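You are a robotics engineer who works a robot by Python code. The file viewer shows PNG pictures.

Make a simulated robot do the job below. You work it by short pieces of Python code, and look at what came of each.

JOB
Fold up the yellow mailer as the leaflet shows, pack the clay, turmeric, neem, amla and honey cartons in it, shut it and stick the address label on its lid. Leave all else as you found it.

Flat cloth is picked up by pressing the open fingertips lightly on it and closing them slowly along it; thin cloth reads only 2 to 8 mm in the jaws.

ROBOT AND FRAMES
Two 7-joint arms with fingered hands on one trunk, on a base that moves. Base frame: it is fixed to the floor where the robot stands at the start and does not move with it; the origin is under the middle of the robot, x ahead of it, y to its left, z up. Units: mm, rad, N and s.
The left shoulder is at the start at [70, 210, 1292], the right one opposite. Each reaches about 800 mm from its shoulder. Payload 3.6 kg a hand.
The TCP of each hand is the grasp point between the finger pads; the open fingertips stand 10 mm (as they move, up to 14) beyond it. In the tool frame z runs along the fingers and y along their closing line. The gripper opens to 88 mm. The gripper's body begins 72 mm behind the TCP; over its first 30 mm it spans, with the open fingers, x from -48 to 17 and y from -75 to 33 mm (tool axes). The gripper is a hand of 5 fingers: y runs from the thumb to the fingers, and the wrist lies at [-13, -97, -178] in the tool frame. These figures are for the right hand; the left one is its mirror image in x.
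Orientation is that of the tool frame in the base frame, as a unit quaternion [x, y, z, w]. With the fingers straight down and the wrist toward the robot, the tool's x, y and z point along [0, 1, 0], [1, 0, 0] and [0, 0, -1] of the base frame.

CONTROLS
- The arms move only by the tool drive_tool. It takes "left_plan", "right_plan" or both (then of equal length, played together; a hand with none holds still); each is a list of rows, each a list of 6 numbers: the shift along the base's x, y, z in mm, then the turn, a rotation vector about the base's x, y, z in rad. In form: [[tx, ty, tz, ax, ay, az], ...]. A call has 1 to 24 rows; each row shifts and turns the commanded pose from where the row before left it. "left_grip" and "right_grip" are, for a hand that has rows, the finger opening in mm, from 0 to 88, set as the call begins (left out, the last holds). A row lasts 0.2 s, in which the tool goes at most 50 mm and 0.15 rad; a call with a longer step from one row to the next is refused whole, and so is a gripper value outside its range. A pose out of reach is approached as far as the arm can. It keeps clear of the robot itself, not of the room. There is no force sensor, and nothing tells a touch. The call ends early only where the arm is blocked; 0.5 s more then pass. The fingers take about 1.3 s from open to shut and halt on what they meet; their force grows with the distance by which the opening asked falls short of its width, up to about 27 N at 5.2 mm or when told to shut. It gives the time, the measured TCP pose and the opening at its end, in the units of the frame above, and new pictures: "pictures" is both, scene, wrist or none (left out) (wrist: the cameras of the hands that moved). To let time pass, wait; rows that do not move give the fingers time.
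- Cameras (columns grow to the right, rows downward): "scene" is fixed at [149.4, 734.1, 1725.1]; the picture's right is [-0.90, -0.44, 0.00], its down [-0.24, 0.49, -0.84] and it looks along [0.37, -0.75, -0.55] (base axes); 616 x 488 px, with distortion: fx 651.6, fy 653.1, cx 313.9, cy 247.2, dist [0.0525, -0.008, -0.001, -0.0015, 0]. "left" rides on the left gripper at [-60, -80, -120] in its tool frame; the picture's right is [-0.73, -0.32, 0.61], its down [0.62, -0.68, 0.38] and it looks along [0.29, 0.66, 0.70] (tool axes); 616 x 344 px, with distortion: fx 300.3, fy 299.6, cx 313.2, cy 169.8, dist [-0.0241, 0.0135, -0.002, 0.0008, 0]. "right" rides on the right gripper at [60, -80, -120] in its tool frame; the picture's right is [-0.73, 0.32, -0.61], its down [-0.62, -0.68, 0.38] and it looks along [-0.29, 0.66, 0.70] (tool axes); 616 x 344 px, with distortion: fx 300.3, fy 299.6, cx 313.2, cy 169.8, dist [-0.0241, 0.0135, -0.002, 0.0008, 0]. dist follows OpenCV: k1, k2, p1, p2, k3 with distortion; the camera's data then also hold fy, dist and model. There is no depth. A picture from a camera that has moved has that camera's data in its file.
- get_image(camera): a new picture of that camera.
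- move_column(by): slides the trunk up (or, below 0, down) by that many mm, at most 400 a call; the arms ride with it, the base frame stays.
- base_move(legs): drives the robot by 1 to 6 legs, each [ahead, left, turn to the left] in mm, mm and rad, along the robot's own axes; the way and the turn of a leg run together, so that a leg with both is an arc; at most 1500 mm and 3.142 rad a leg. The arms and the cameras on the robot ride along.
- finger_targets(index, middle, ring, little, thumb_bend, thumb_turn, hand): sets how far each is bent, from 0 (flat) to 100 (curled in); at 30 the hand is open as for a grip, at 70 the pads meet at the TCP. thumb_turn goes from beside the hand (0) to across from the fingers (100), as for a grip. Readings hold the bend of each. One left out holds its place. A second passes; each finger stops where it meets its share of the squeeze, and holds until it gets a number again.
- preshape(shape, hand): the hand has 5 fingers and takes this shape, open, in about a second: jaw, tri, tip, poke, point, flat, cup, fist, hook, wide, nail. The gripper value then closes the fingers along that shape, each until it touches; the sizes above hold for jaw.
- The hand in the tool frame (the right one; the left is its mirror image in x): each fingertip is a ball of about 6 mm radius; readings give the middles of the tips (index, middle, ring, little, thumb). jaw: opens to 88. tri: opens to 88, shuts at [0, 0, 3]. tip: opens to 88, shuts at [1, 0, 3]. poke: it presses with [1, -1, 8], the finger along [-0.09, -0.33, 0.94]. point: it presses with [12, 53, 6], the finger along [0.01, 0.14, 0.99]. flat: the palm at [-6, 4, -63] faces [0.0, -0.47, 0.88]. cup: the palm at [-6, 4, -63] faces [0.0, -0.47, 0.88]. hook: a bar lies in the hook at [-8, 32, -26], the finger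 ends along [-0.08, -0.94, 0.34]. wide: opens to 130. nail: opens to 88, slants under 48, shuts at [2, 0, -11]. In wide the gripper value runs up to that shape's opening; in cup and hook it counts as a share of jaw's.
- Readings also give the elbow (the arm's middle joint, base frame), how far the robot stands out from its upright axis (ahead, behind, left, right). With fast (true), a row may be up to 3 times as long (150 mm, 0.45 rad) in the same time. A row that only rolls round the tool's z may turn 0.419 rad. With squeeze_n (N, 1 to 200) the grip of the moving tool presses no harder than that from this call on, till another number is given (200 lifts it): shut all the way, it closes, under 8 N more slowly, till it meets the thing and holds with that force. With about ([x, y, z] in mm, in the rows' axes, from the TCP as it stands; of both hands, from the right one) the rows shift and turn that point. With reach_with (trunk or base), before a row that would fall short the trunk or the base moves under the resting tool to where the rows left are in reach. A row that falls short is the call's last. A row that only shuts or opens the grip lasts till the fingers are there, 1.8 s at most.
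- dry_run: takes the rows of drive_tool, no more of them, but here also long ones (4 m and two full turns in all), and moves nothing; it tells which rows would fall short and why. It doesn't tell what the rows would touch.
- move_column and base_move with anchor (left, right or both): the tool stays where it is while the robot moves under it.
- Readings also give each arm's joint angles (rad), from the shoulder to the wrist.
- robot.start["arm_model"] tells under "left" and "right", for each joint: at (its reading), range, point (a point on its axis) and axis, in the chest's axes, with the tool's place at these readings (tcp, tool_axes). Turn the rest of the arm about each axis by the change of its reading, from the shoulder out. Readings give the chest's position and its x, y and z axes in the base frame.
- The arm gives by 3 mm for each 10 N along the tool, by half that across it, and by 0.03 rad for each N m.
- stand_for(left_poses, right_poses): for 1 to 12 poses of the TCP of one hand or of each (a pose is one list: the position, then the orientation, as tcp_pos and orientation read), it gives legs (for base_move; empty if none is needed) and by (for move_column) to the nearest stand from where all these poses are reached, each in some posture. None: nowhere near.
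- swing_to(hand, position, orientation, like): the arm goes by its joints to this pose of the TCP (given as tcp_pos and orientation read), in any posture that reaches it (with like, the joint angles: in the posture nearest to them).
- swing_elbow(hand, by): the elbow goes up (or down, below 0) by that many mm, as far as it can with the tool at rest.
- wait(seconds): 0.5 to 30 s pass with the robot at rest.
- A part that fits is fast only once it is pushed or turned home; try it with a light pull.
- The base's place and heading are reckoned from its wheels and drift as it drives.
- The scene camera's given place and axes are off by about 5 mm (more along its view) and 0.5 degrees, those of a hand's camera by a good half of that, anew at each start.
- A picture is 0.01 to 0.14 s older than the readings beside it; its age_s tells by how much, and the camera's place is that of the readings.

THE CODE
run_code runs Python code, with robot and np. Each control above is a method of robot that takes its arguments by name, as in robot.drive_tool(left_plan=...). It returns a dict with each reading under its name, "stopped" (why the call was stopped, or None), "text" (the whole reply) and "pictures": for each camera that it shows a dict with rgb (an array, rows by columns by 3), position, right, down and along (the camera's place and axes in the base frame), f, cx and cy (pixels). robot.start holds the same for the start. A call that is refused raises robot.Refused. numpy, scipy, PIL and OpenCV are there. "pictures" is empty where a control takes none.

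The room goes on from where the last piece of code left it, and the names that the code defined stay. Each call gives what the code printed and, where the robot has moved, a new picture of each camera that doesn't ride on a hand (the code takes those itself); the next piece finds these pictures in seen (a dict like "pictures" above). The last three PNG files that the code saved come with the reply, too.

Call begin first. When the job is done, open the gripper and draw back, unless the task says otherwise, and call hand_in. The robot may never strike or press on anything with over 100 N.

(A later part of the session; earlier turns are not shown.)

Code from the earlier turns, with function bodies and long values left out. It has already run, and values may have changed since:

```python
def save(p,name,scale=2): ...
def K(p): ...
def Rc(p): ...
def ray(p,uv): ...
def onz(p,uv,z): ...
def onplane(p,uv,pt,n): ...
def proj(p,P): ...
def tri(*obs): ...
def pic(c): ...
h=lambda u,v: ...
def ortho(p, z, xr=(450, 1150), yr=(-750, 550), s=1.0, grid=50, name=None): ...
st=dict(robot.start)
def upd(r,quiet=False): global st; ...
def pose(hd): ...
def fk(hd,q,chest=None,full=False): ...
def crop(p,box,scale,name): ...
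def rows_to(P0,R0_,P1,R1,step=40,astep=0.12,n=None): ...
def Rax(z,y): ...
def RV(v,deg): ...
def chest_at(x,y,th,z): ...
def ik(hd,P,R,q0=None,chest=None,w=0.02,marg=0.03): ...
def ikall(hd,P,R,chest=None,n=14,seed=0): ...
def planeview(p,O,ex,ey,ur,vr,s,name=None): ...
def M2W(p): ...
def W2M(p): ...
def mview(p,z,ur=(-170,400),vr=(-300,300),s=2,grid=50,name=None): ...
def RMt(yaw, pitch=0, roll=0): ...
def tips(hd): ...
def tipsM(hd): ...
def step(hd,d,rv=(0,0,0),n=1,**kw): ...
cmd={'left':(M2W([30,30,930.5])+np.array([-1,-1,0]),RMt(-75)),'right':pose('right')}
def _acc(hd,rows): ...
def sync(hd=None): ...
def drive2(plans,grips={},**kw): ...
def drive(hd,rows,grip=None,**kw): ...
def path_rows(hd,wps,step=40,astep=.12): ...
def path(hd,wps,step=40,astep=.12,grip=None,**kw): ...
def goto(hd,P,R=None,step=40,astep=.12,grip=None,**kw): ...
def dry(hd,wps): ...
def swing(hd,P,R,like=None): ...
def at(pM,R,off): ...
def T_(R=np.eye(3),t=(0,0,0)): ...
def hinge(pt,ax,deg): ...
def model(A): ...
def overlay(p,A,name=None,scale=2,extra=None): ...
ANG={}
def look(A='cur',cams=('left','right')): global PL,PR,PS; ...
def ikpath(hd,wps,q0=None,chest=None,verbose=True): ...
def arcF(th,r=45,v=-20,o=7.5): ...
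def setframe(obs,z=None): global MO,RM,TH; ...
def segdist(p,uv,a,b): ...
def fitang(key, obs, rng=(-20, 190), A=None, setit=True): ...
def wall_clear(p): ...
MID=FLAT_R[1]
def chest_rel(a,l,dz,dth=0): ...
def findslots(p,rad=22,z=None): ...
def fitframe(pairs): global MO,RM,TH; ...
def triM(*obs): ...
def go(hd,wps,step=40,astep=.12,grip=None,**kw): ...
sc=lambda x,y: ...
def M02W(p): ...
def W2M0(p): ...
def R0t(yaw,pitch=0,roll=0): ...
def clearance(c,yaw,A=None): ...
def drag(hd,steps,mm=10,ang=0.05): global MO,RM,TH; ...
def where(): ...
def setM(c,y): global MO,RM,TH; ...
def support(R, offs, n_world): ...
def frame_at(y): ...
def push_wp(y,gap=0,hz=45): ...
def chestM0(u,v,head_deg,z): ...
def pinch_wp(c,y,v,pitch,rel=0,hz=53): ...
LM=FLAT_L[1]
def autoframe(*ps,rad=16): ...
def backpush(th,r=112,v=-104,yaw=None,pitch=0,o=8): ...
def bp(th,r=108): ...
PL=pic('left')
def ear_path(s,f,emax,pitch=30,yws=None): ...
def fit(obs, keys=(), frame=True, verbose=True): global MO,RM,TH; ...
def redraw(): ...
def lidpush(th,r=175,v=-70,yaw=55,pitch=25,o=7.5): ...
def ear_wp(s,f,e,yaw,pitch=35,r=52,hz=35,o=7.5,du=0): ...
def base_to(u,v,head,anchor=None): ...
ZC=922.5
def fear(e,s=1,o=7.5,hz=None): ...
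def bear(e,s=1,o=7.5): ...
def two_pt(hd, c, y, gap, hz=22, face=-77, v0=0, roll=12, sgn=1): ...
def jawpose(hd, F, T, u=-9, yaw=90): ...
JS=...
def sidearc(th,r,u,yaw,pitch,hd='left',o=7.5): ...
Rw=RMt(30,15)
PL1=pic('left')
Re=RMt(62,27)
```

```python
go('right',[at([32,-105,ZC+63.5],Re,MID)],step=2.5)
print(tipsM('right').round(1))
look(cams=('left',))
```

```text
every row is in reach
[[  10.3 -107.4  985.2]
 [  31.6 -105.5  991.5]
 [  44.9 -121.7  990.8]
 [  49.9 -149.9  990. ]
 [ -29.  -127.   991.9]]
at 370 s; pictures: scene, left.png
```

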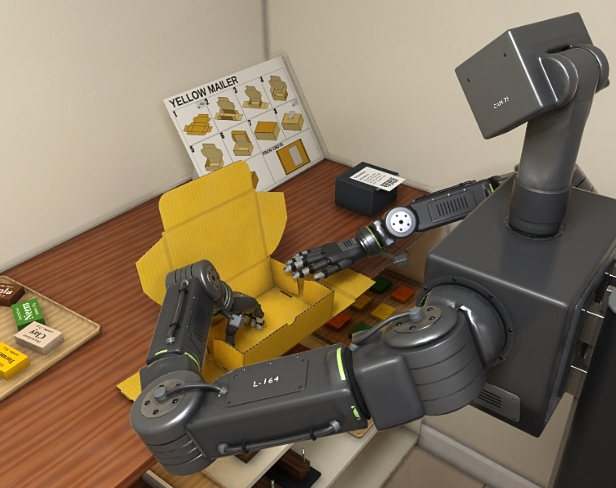

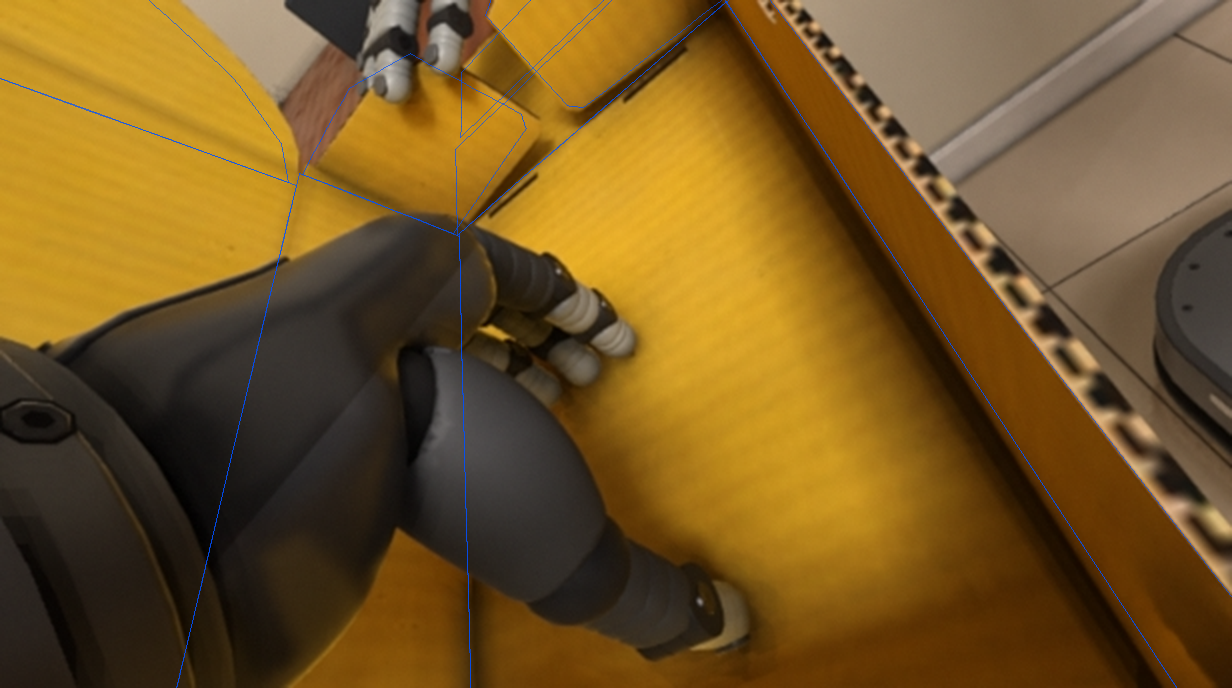

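```python
go('right',[at([32,-110,ZC+90],Re,MID),at([0,-190,ZC+95],RMt(58,28),MID)],step=20)
look(cams=('left',))
def chk(hd,wps):
    q=np.array(st[hd+'_joint angles'])
    for P,R in wps:
        q,e1,e2=ik(hd,P,R,q,None,w=0.01);pts=fk(hd,q,None,True)[2]
        print(q.round(2),round(e1,1),round(e2,3),'elb',W2M(pts[3]).round(),'wr',W2M(pts[5]).round(),'wall',round(wall_clear(pts[3])),round(wall_clear(pts[5])))
Ra=RMt(40,30)
pre=[at([-60,-205,ZC+45],RMt(50,30),MID),at([-92,-215,ZC+15],RMt(44,30),MID),at([-92,-215,ZC-20],Ra,MID)]
arc=[at([-60,-215,ZC-20],Ra,MID),sidearc(10,98,-60,40,30,'right'),sidearc(25,102,-58,46,30,'right'),sidearc(45,108,-52,58,28,'right'),sidearc(65,112,-45,66,24,'right'),sidearc(85,114,-40,70,20,'right')]
print(st['right_joint angles'],wall_clear(st['right_elbow']));chk('right',pre+arc);dry('right',pre+arc)
chk('right',[jawpose('right',F,T)[0] for F,T in JS[::2]])
```

```text
every row is in reach
[0.405, 1.456, -0.895, 2.107, 2.372, -0.237, -1.257] 154.18800000000002
[ 0.24  1.54 -1.11  2.22  1.37  0.25 -0.39] 0.0 0.0 elb [-355. -568. 1201.] wr [-213. -393. 1015.] wall 152 314
[ 0.13  1.52 -1.2   2.25  1.62  0.46 -0.73] 0.0 0.0 elb [-361. -568. 1192.] wr [-264. -386.  985.] wall 152 326
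[ 0.09  1.41 -1.23  2.18  1.69  0.53 -0.84] 0.0 0.0 elb [-361. -561. 1157.] wr [-275. -373.  950.] wall 159 339
[ 0.15  1.38 -1.19  2.12  1.73  0.45 -0.82] 0.0 0.0 elb [-354. -557. 1149.] wr [-243. -373.  950.] wall 162 336
[ 0.17  1.45 -1.18  2.21  1.83  0.44 -0.88] 0.0 0.0 elb [-355. -563. 1172.] wr [-243. -374.  979.] wall 156 335
[ 0.22  1.53 -1.14  2.23  1.59  0.32 -0.61] 0.0 0.0 elb [-356. -567. 1198.] wr [-224. -390. 1006.] wall 152 318
[ 0.29  1.57 -0.99  2.19  0.22  0.19  0.82] 0.1 0.001 elb [-354. -569. 1214.] wr [-176. -405. 1049.] wall 151 299
[ 0.55  1.52 -1.04  2.19 -0.83  0.34  1.93] 0.0 0.0 elb [-342. -566. 1205.] wr [-138. -389. 1093.] wall 153 312
[ 0.72  1.41 -1.05  2.2  -1.25  0.5   2.4 ] 0.0 0.0 elb [-317. -556. 1185.] wr [-115. -353. 1124.] wall 160 346
every row is in reach
[ 0.72  1.1  -0.87  1.64  2.46 -1.06 -1.46] 0.0 0.0 elb [-262. -516. 1126.] wr [   4. -395. 1099.] wall 196 294
[ 0.81  0.95 -0.97  1.73  2.3  -0.88 -1.28] 0.0 0.0 elb [-229. -485. 1108.] wr [   4. -307. 1101.] wall 224 382
[ 0.79  0.87 -1.01  1.69  2.25 -0.82 -1.29] 0.0 0.0 elb [-220. -466. 1091.] wr [   4. -278. 1072.] wall 242 411
[ 1.02  0.84 -1.2   1.75  1.82 -0.9  -0.85] 0.0 0.0 elb [-189. -454. 1123.] wr [   4. -234. 1114.] wall 251 454
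[ 1.13  0.79 -1.3   1.76  1.63 -1.03 -0.65] 0.0 0.0 elb [-171. -441. 1138.] wr [   4. -206. 1129.] wall 263 482
at 372 s; pictures: scene, left.png
```

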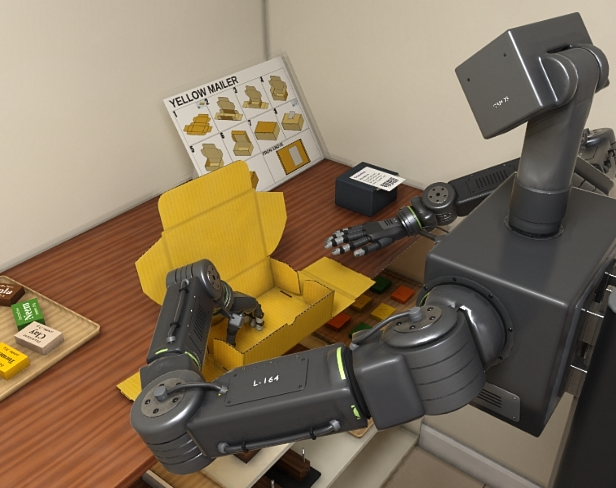

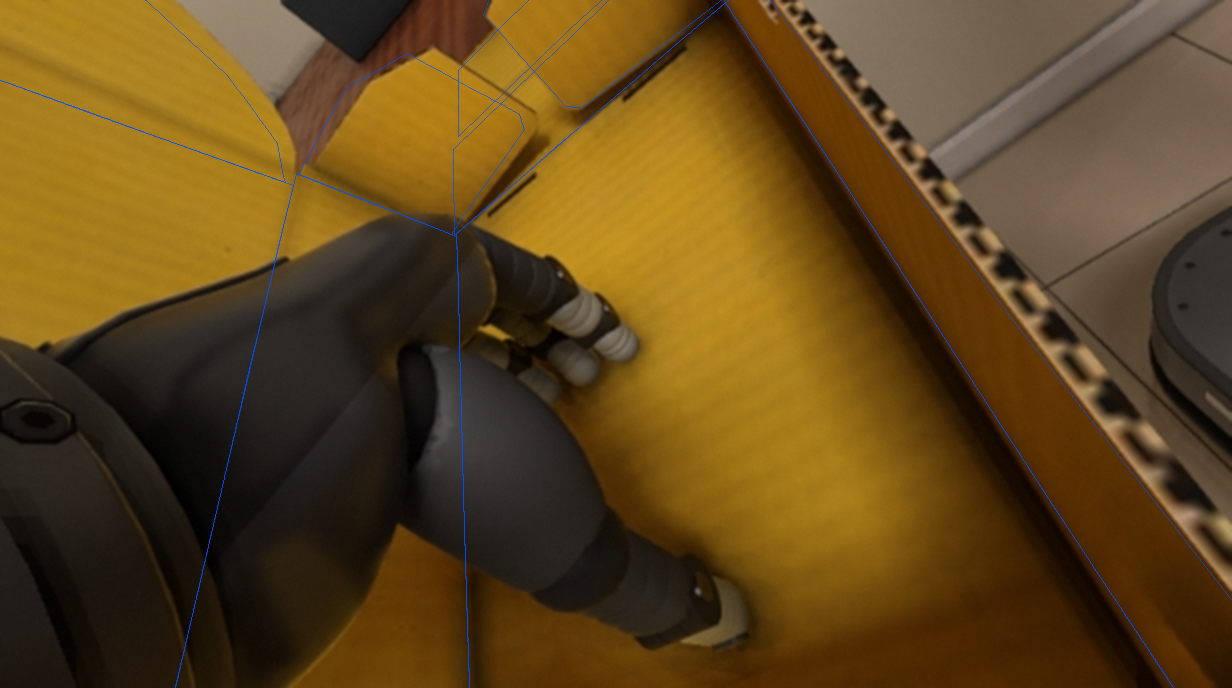

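```python
ANG['B']=83
r=upd(robot.swing_elbow(hand='right',by=-150));print(st['right_joint angles'],W2M(st['right_elbow']).round(),W2M(pose('right')[0]).round(1),W2M(cmd['right'][0]).round(1))
for w in pre:
    go('right',[w],step=20,astep=.08);print(st['right_joint angles'],W2M(st['right_elbow']).round(),round(wall_clear(st['right_elbow'])),st['chest position'][2])
print(tipsM('right').round(1),W2M(pose('left')[0]).round(1))
look(cams=('right','scene'))
```

```text
[-0.215, 0.908, 0.07, 2.11, 1.607, -0.798, -0.763] [-392. -509. 1044.] [ -44.9 -245.8  963. ] [ -45.3 -245.6  961.5]
every row is in reach
[-0.614, 0.747, 0.209, 2.231, 1.532, -0.618, -0.902] [-486. -491. 1035.] 239 1231.4
every row is in reach
[-0.78, 0.611, 0.227, 2.265, 1.471, -0.531, -0.986] [-539. -464. 1037.] 271 1231.4
every row is in reach
[-0.766, 0.538, 0.147, 2.185, 1.45, -0.457, -1.077] [-547. -447. 1024.] 288 1231.4
[[-112.1 -206.8  899.7]
 [ -92.3 -215.7  905.2]
 [ -86.5 -233.7  903.3]
 [ -91.2 -262.6  904.3]
 [-156.1 -212.2  905.1]] [ -1.9  39.8 933.2]
at 377 s; pictures: scene, right.png, scene.png
```

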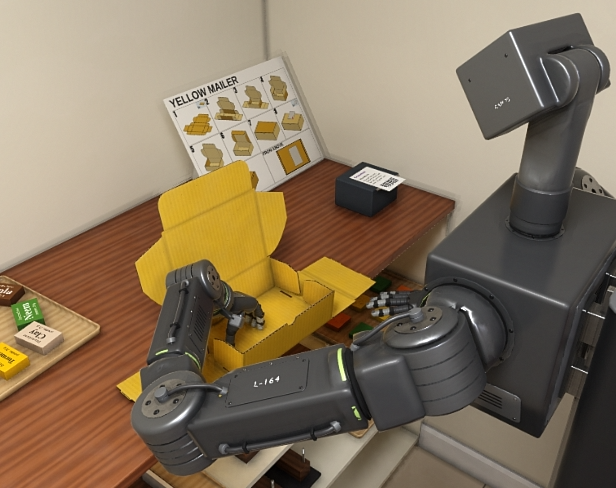

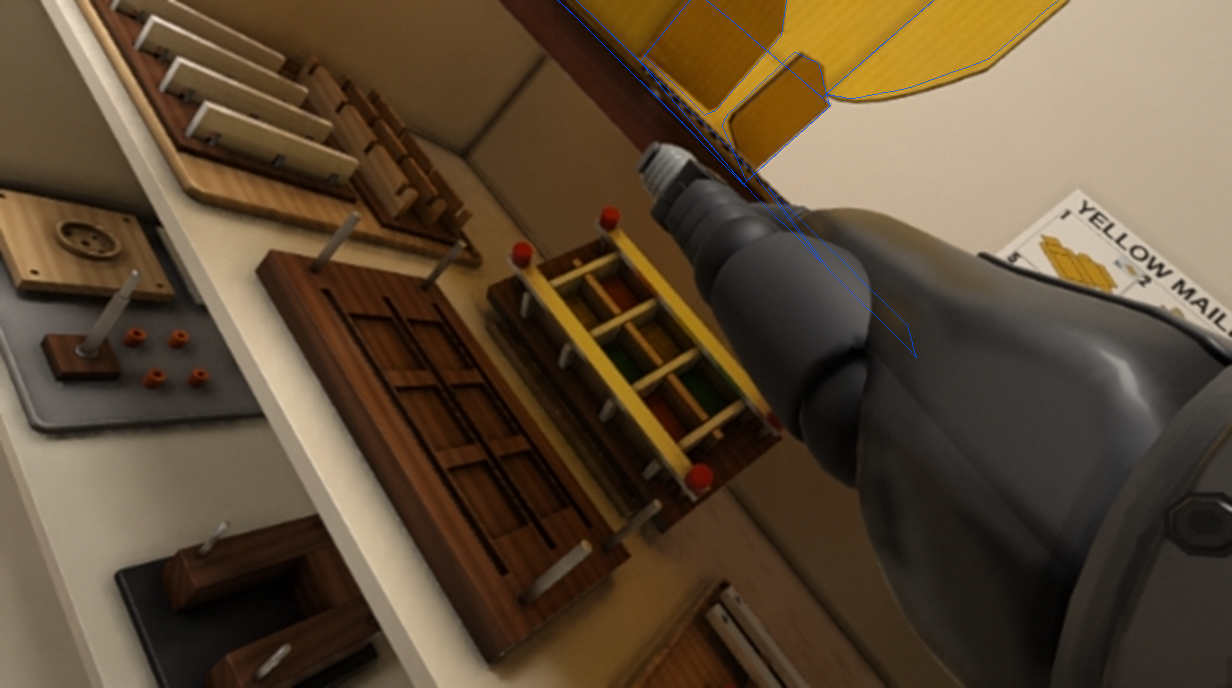

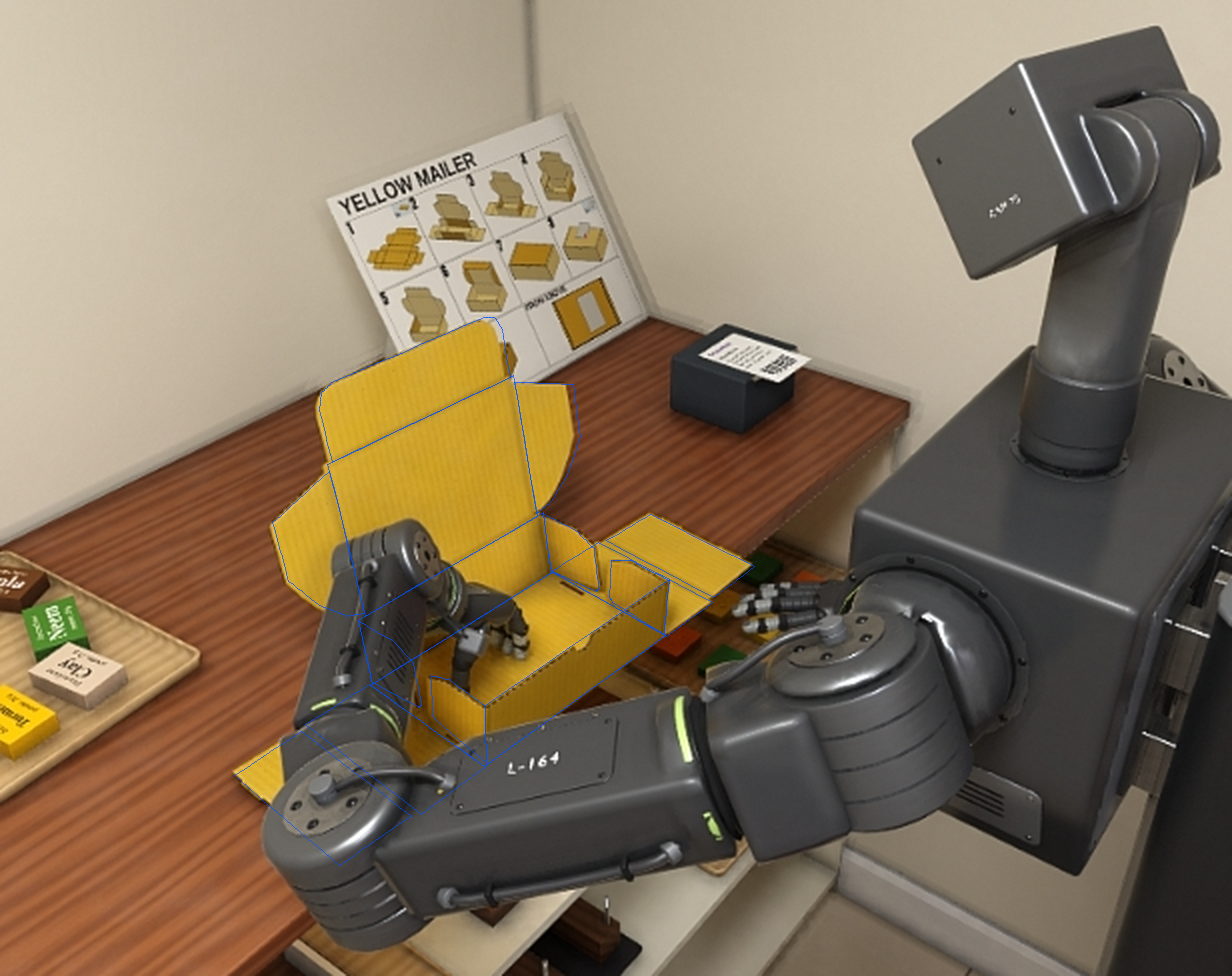

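```python
step('left',[0,0,-1.0],n=1)
print(tipsM('left').round(1))
go('right',[at([-60,-215,ZC-19],Ra,MID)],step=10)
print(tipsM('right').round(1))
go('right',arc[1:4],step=10,astep=.06)
print(tipsM('right').round(1),st['right_joint angles'],W2M(st['right_elbow']).round())
ANG['SR']=38;ANG['IR']=20
look(cams=('left','right','scene'))
```

```text
left off cmd by (M) [ 1.4 -2.7  6.2] 0.012
[[  1.   -2.7 929. ]
 [ 14.4   0.3 930.1]
 [ 28.7   2.9 933.3]
 [ 40.4   4.4 946.3]
 [ -9.   80.5 929. ]]
every row is in reach
[[ -80.2 -207.2  898.5]
 [ -60.5 -216.   903.9]
 [ -54.7 -234.   902. ]
 [ -59.3 -262.9  903. ]
 [-124.3 -212.5  903.9]]
every row is in reach
[[ -71.5 -200.8  989.2]
 [ -50.1 -200.5  995.2]
 [ -40.3 -217.5  992.8]
 [ -36.  -246.5  994.4]
 [-113.  -218.   996.1]] [-0.49, 0.841, 0.222, 2.197, 1.642, -0.773, -0.901] [-450. -505. 1042.]
at 383 s; pictures: scene, left.png, right.png, scene.png
```

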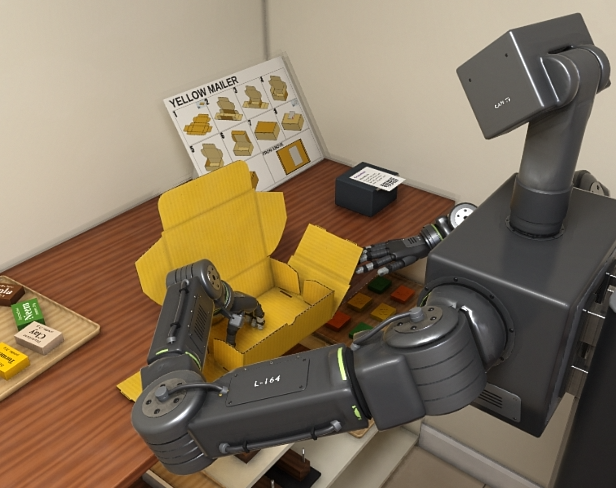

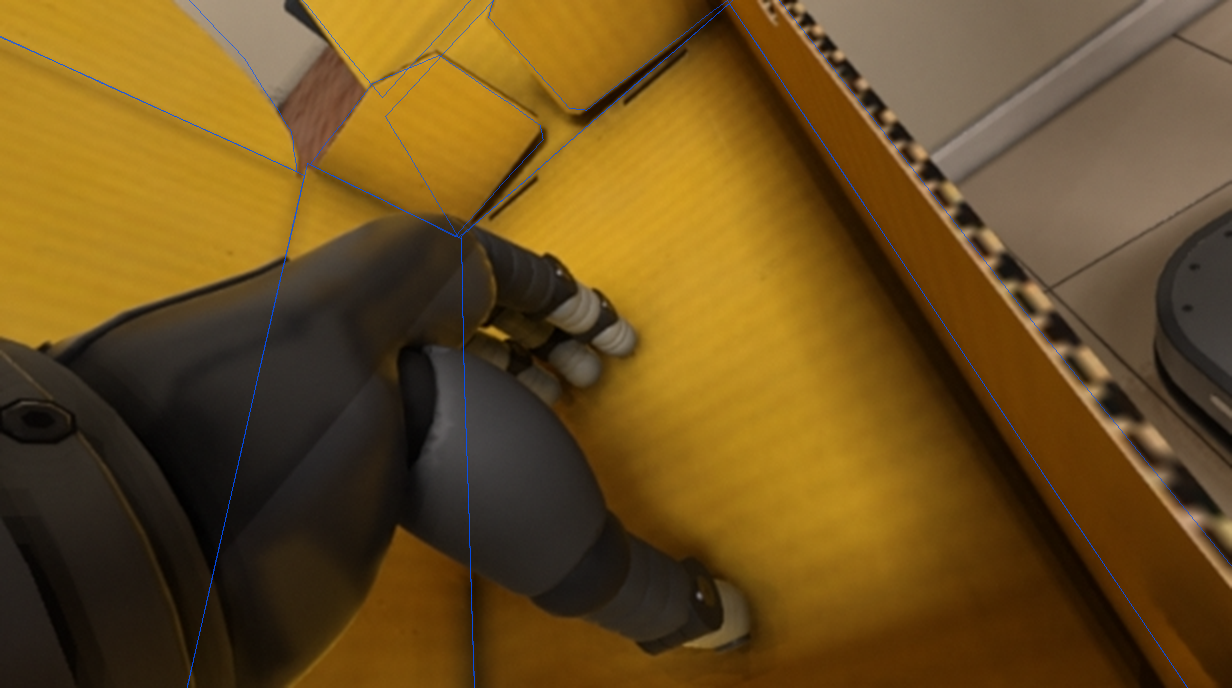

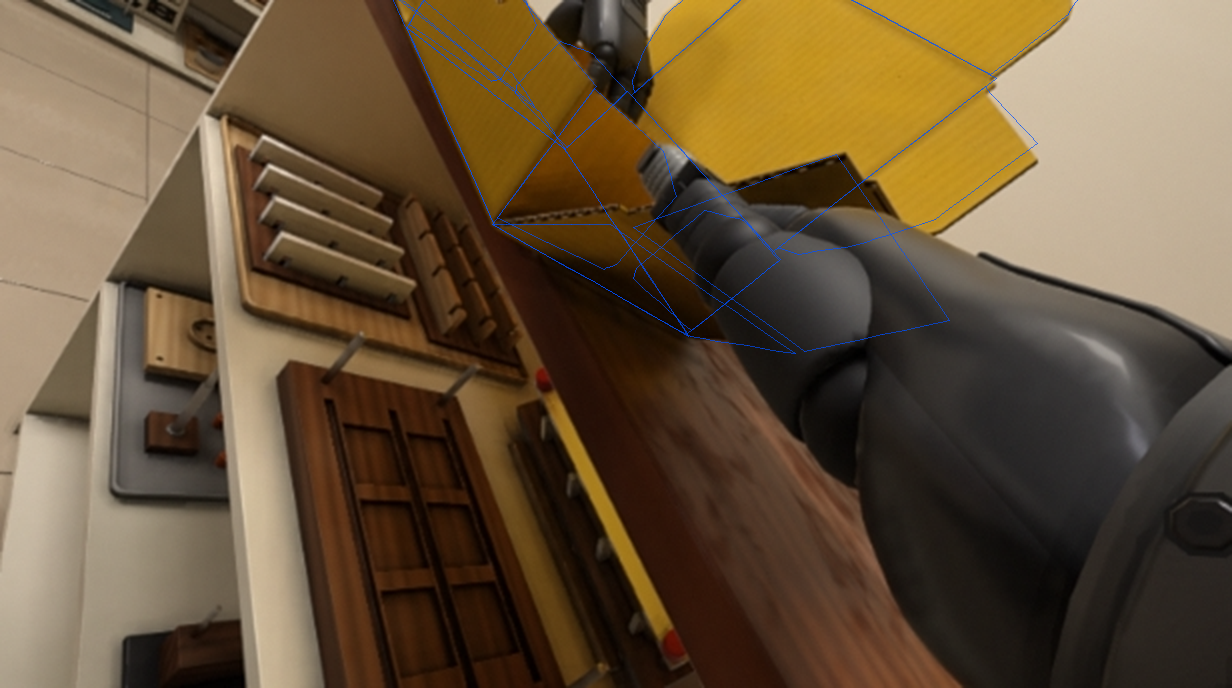

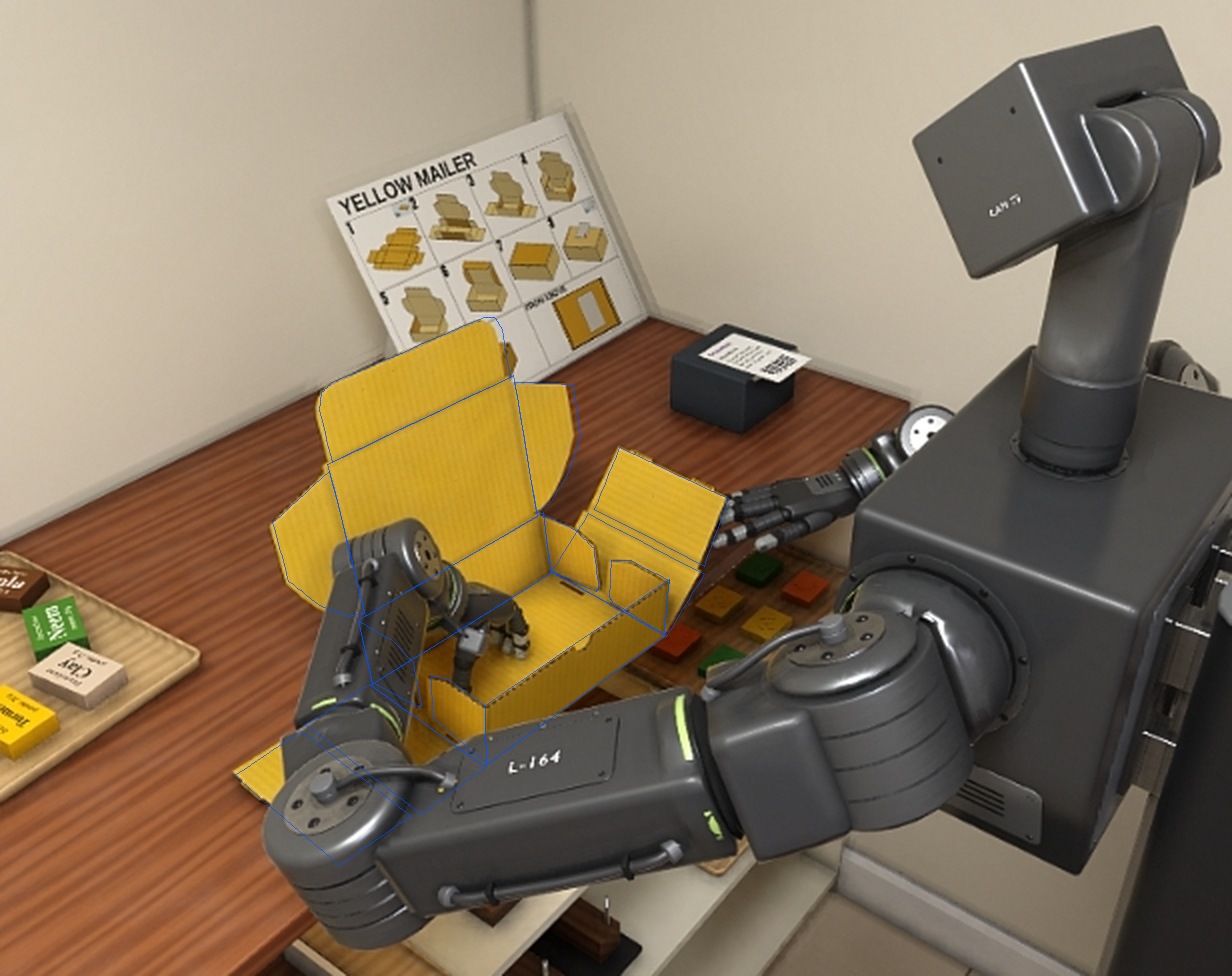

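```python
go('right',[sidearc(65,112,-42,66,24,'right'),sidearc(85,114,-34,72,20,'right'),sidearc(100,114,-30,75,16,'right')],step=12,astep=.06)
print(tipsM('right').round(1),st['right_joint angles'],W2M(st['right_elbow']).round())
ANG['SR']=86;ANG['IR']=35
look(cams=('left','right','scene'))
```

```text
every row is in reach
[[ -49.6 -111.5 1035.3]
 [ -29.1 -105.4 1037.5]
 [ -14.7 -117.6 1038.3]
 [  -1.9 -143.2 1044.4]
 [ -83.8 -137.9 1049.5]] [0.276, 0.929, -0.3, 2.145, 1.527, -1.11, -0.567] [-304. -499. 1054.]
at 386 s; pictures: scene, left.png, right.png, scene.png
```

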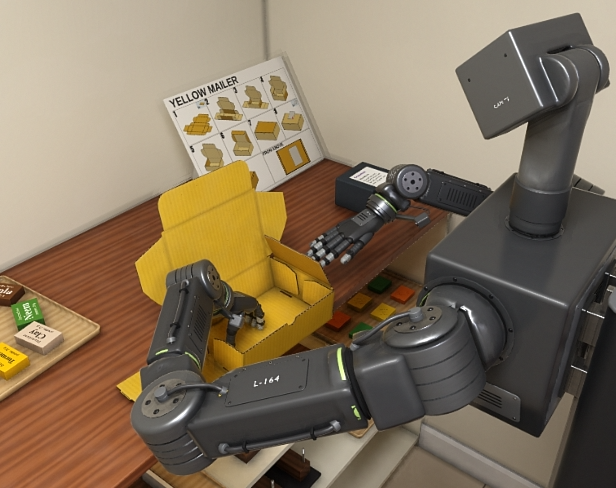

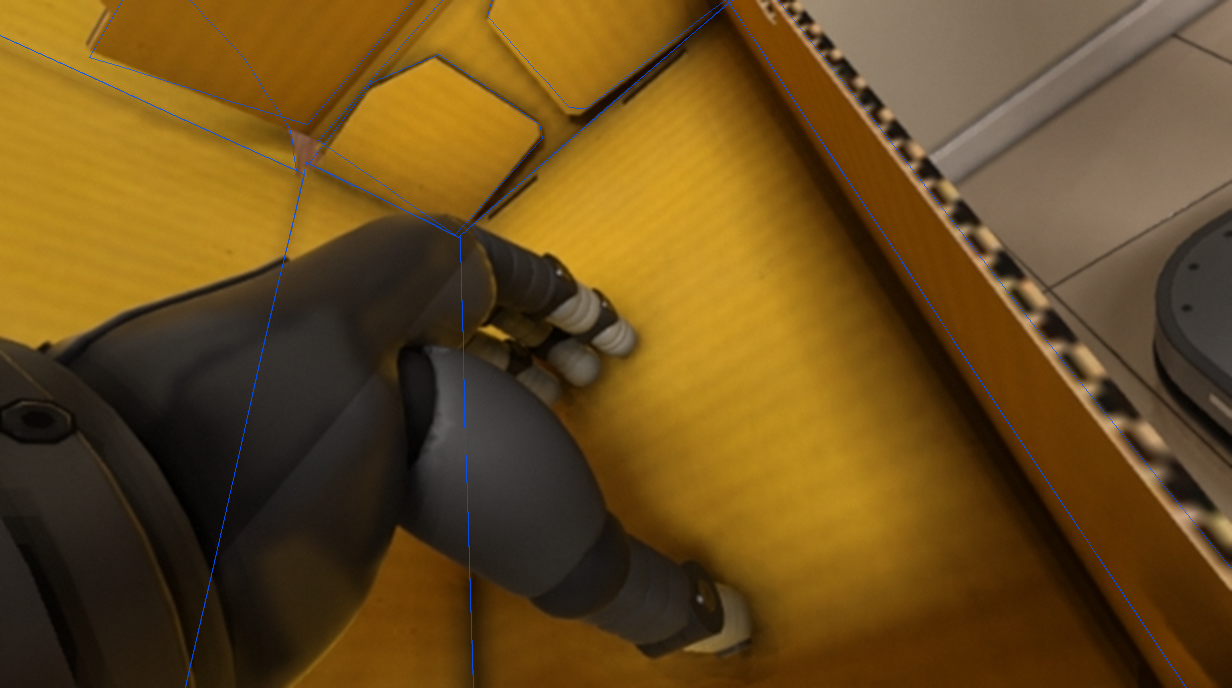

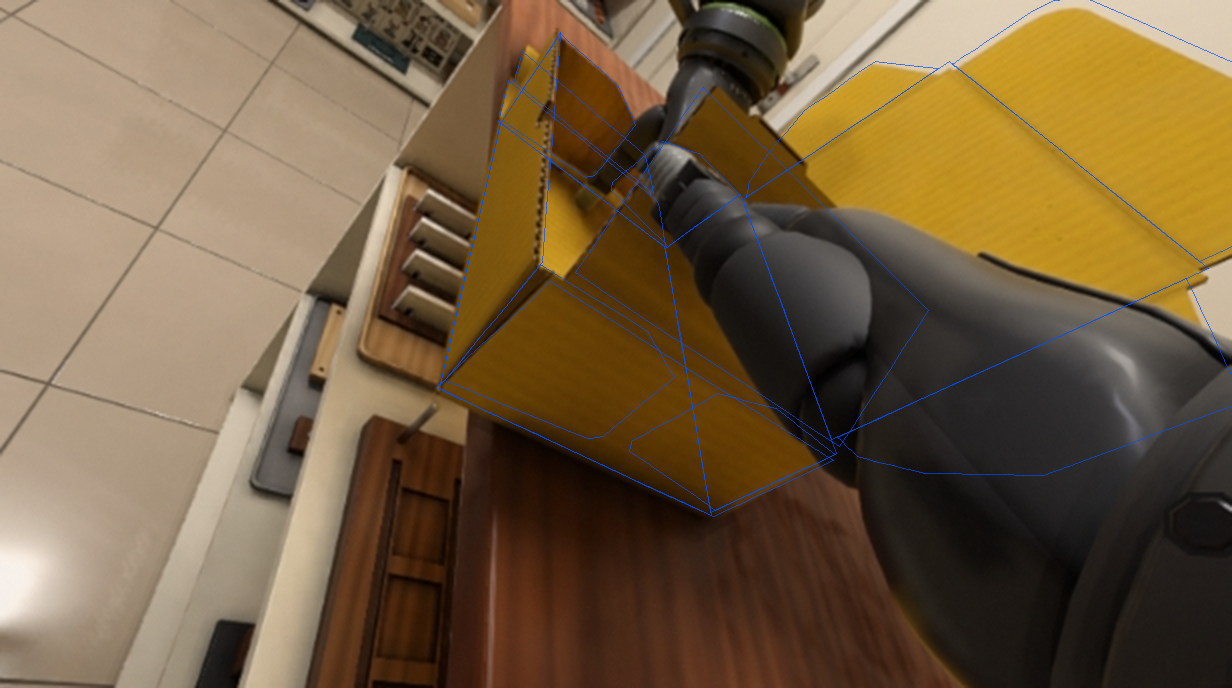

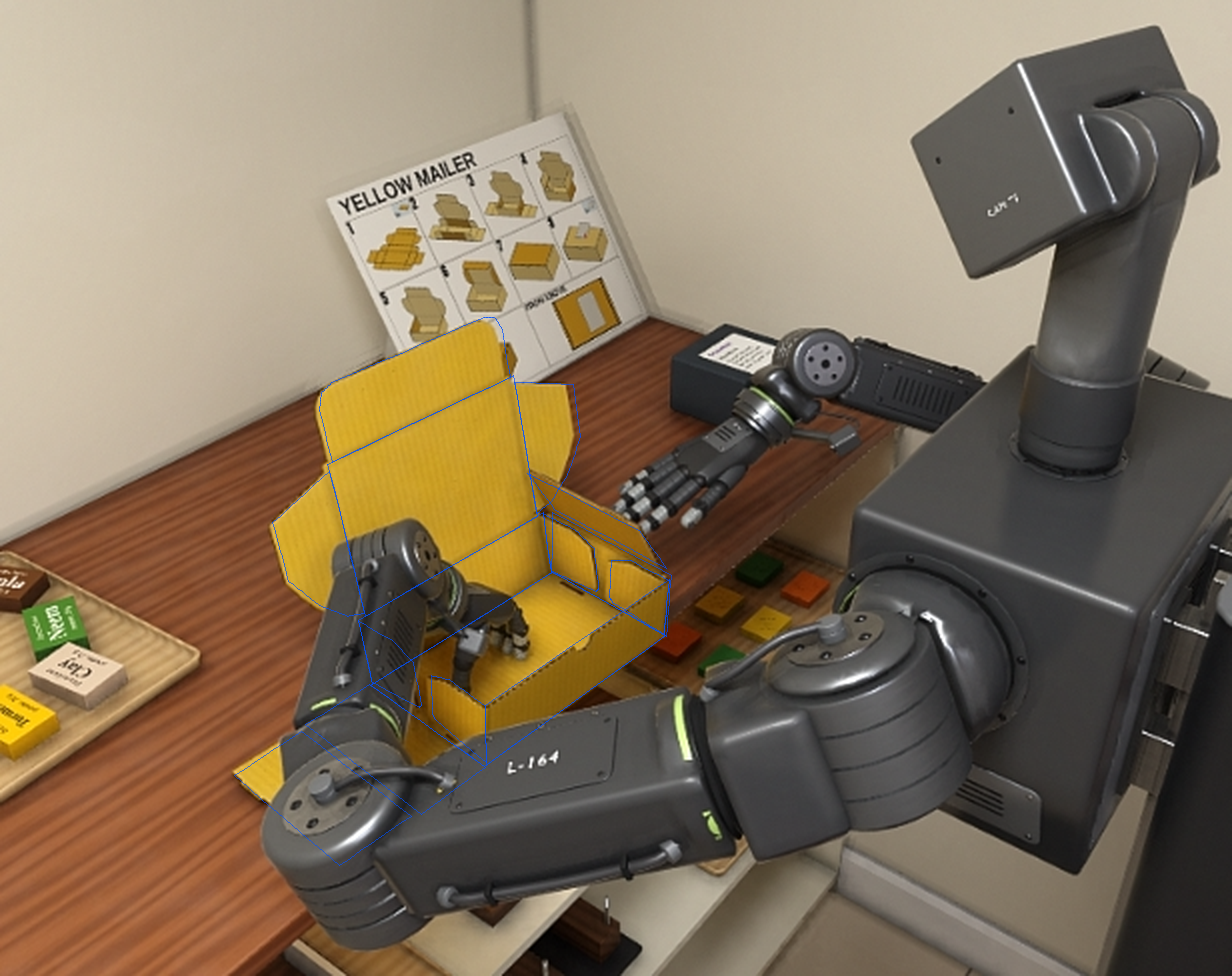

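```python
def tipw(v,hh,u,yaw,pitch,hd='right'):
    s=1 if hd=='left' else -1
    return at([u,s*v,ZC+hh],RMt(-s*yaw,pitch),LM if s>0 else MID)
go('right',[tipw(88,108,-26,78,12),tipw(73,97,-22,80,8),tipw(64,83,-20,80,4),tipw(62,74,-20,80,2)],step=8,astep=.06)
print(tipsM('right').round(1),st['right_joint angles'],W2M(st['right_elbow']).round())
ANG['SR']=88;ANG['IR']=95
look(cams=('left','right','scene'))
```

```text
every row is in reach
[[ -40.3  -66.6 1004.7]
 [ -20.   -60.9  999.4]
 [  -4.4  -72.9 1000.6]
 [  11.1  -95.2 1011.7]
 [ -70.6  -95.8 1020.5]] [0.691, 0.864, -0.74, 2.037, 1.405, -1.234, -0.429] [-230. -470. 1078.]
at 388 s; pictures: scene, left.png, right.png, scene.png
```

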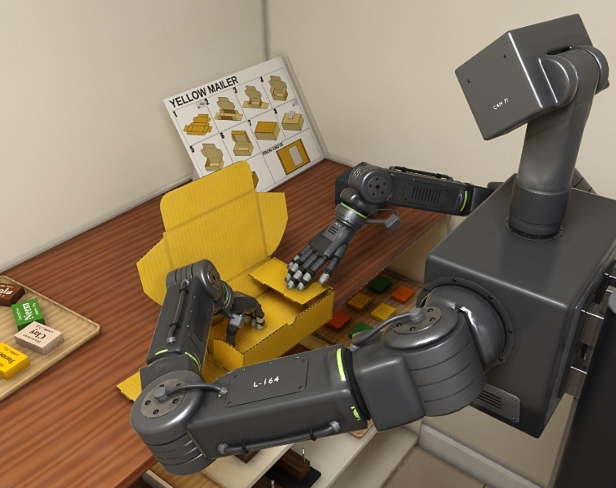

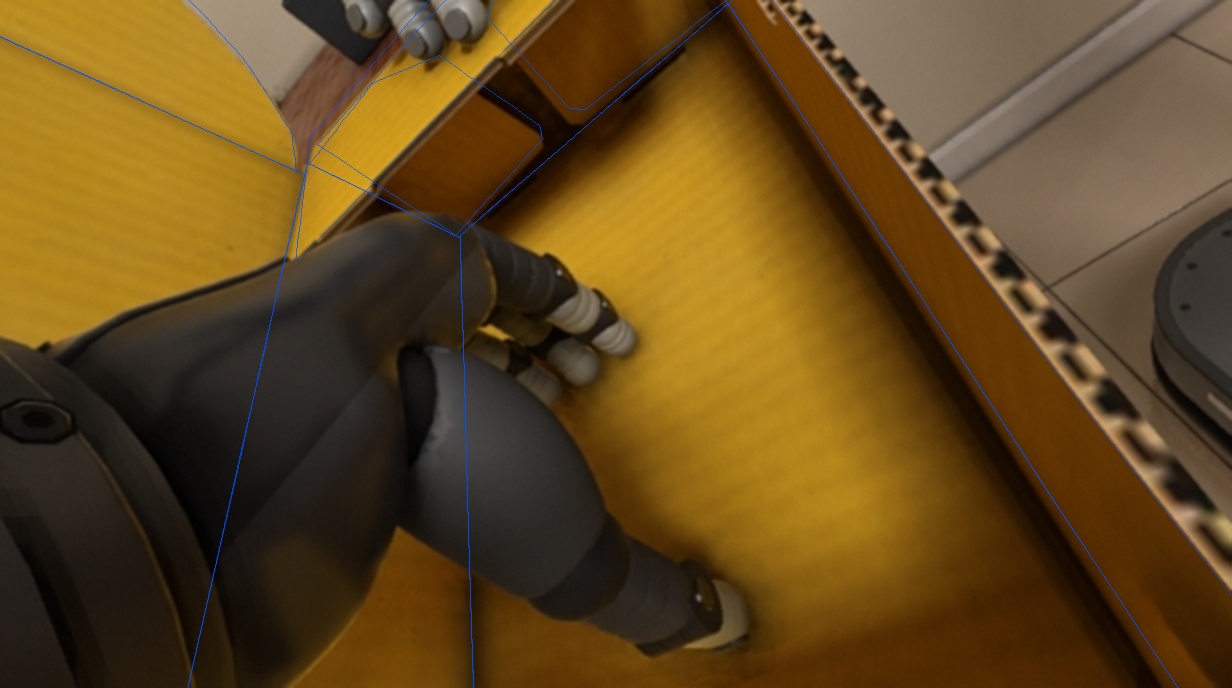

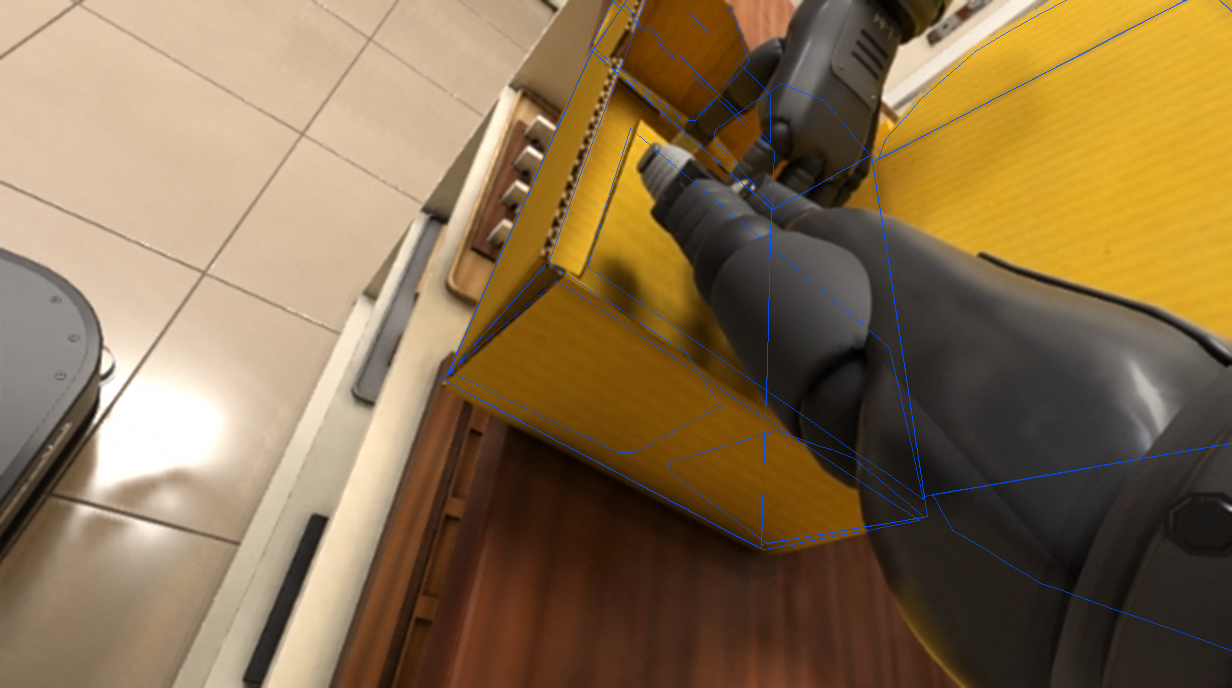

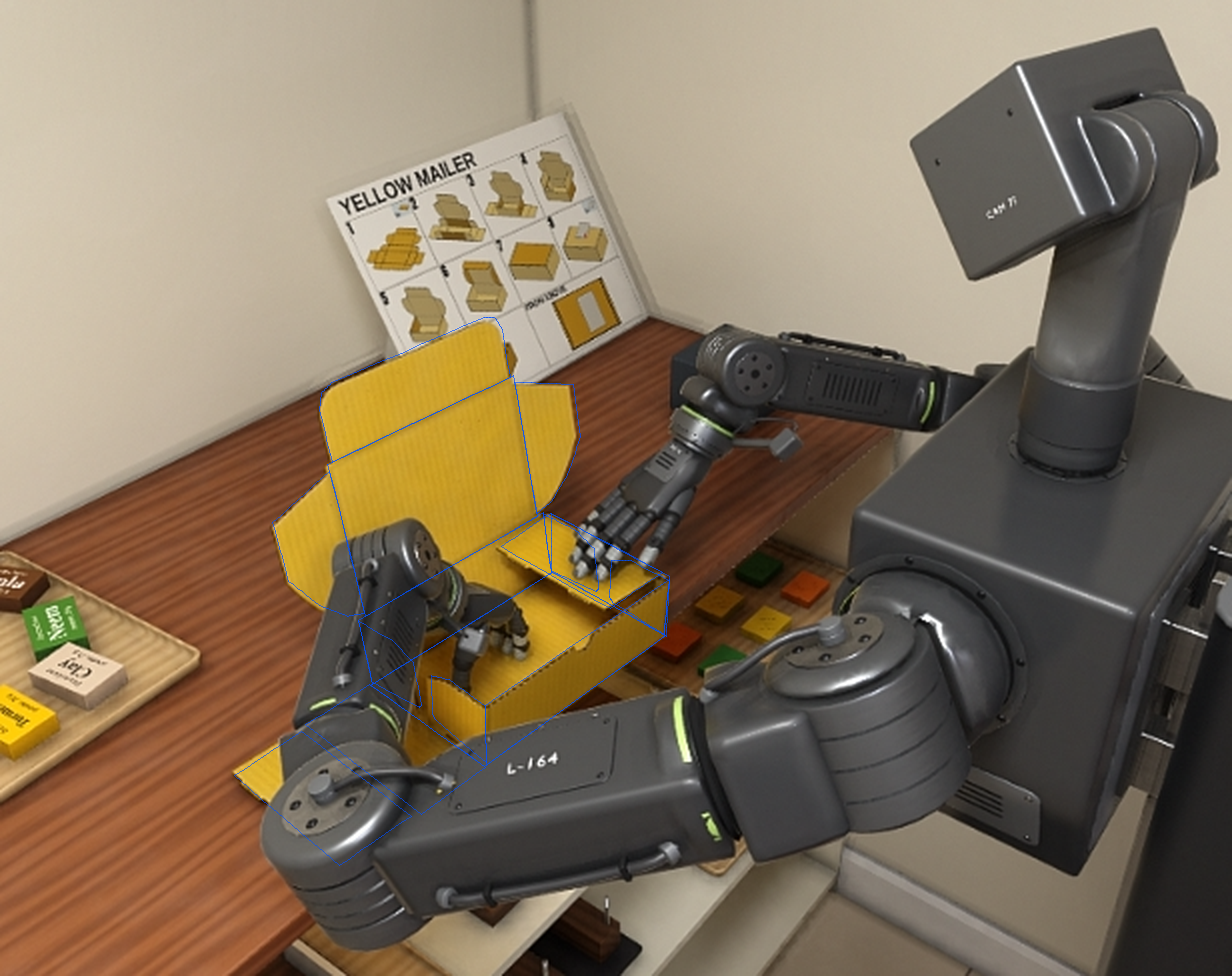

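```python
go('right',[tipw(66,88,-20,80,4),tipw(78,104,-20,80,8),tipw(105,120,-20,80,14),tipw(150,120,-20,78,20),tipw(200,112,-22,76,24),tipw(225,115,-24,74,24)],step=12,astep=.06)
upd(robot.preshape(shape='jaw',hand='right'))
step('right',[0,0,0],n=4,grip=66)
print(tipsM('right').round(1),st['right_joint angles'],W2M(st['right_elbow']).round(),st['right_fingertips'])
ANG['SR']=52;ANG['IR']=40
look(cams=('left','right','scene'))
```

```text
every row is in reach
[[ -46.8 -258.2  999.1]
 [ -33.7 -261.9 1000.6]
 [ -20.7 -267.2 1002.9]
 [  -9.2 -274.7 1013.6]
 [ -62.5 -329.6  967.8]] [-0.047, 1.375, -0.199, 1.925, 2.323, -0.827, -1.307] [-352. -563. 1161.] [[4.7, 39.3, 3.9], [-8.9, 39.9, 2.5], [-22.8, 39.4, -0.3], [-35.9, 40.0, -11.7], [0.4, -40.1, 2.7]]
at 394 s; pictures: scene, left.png, right.png, scene.png
```

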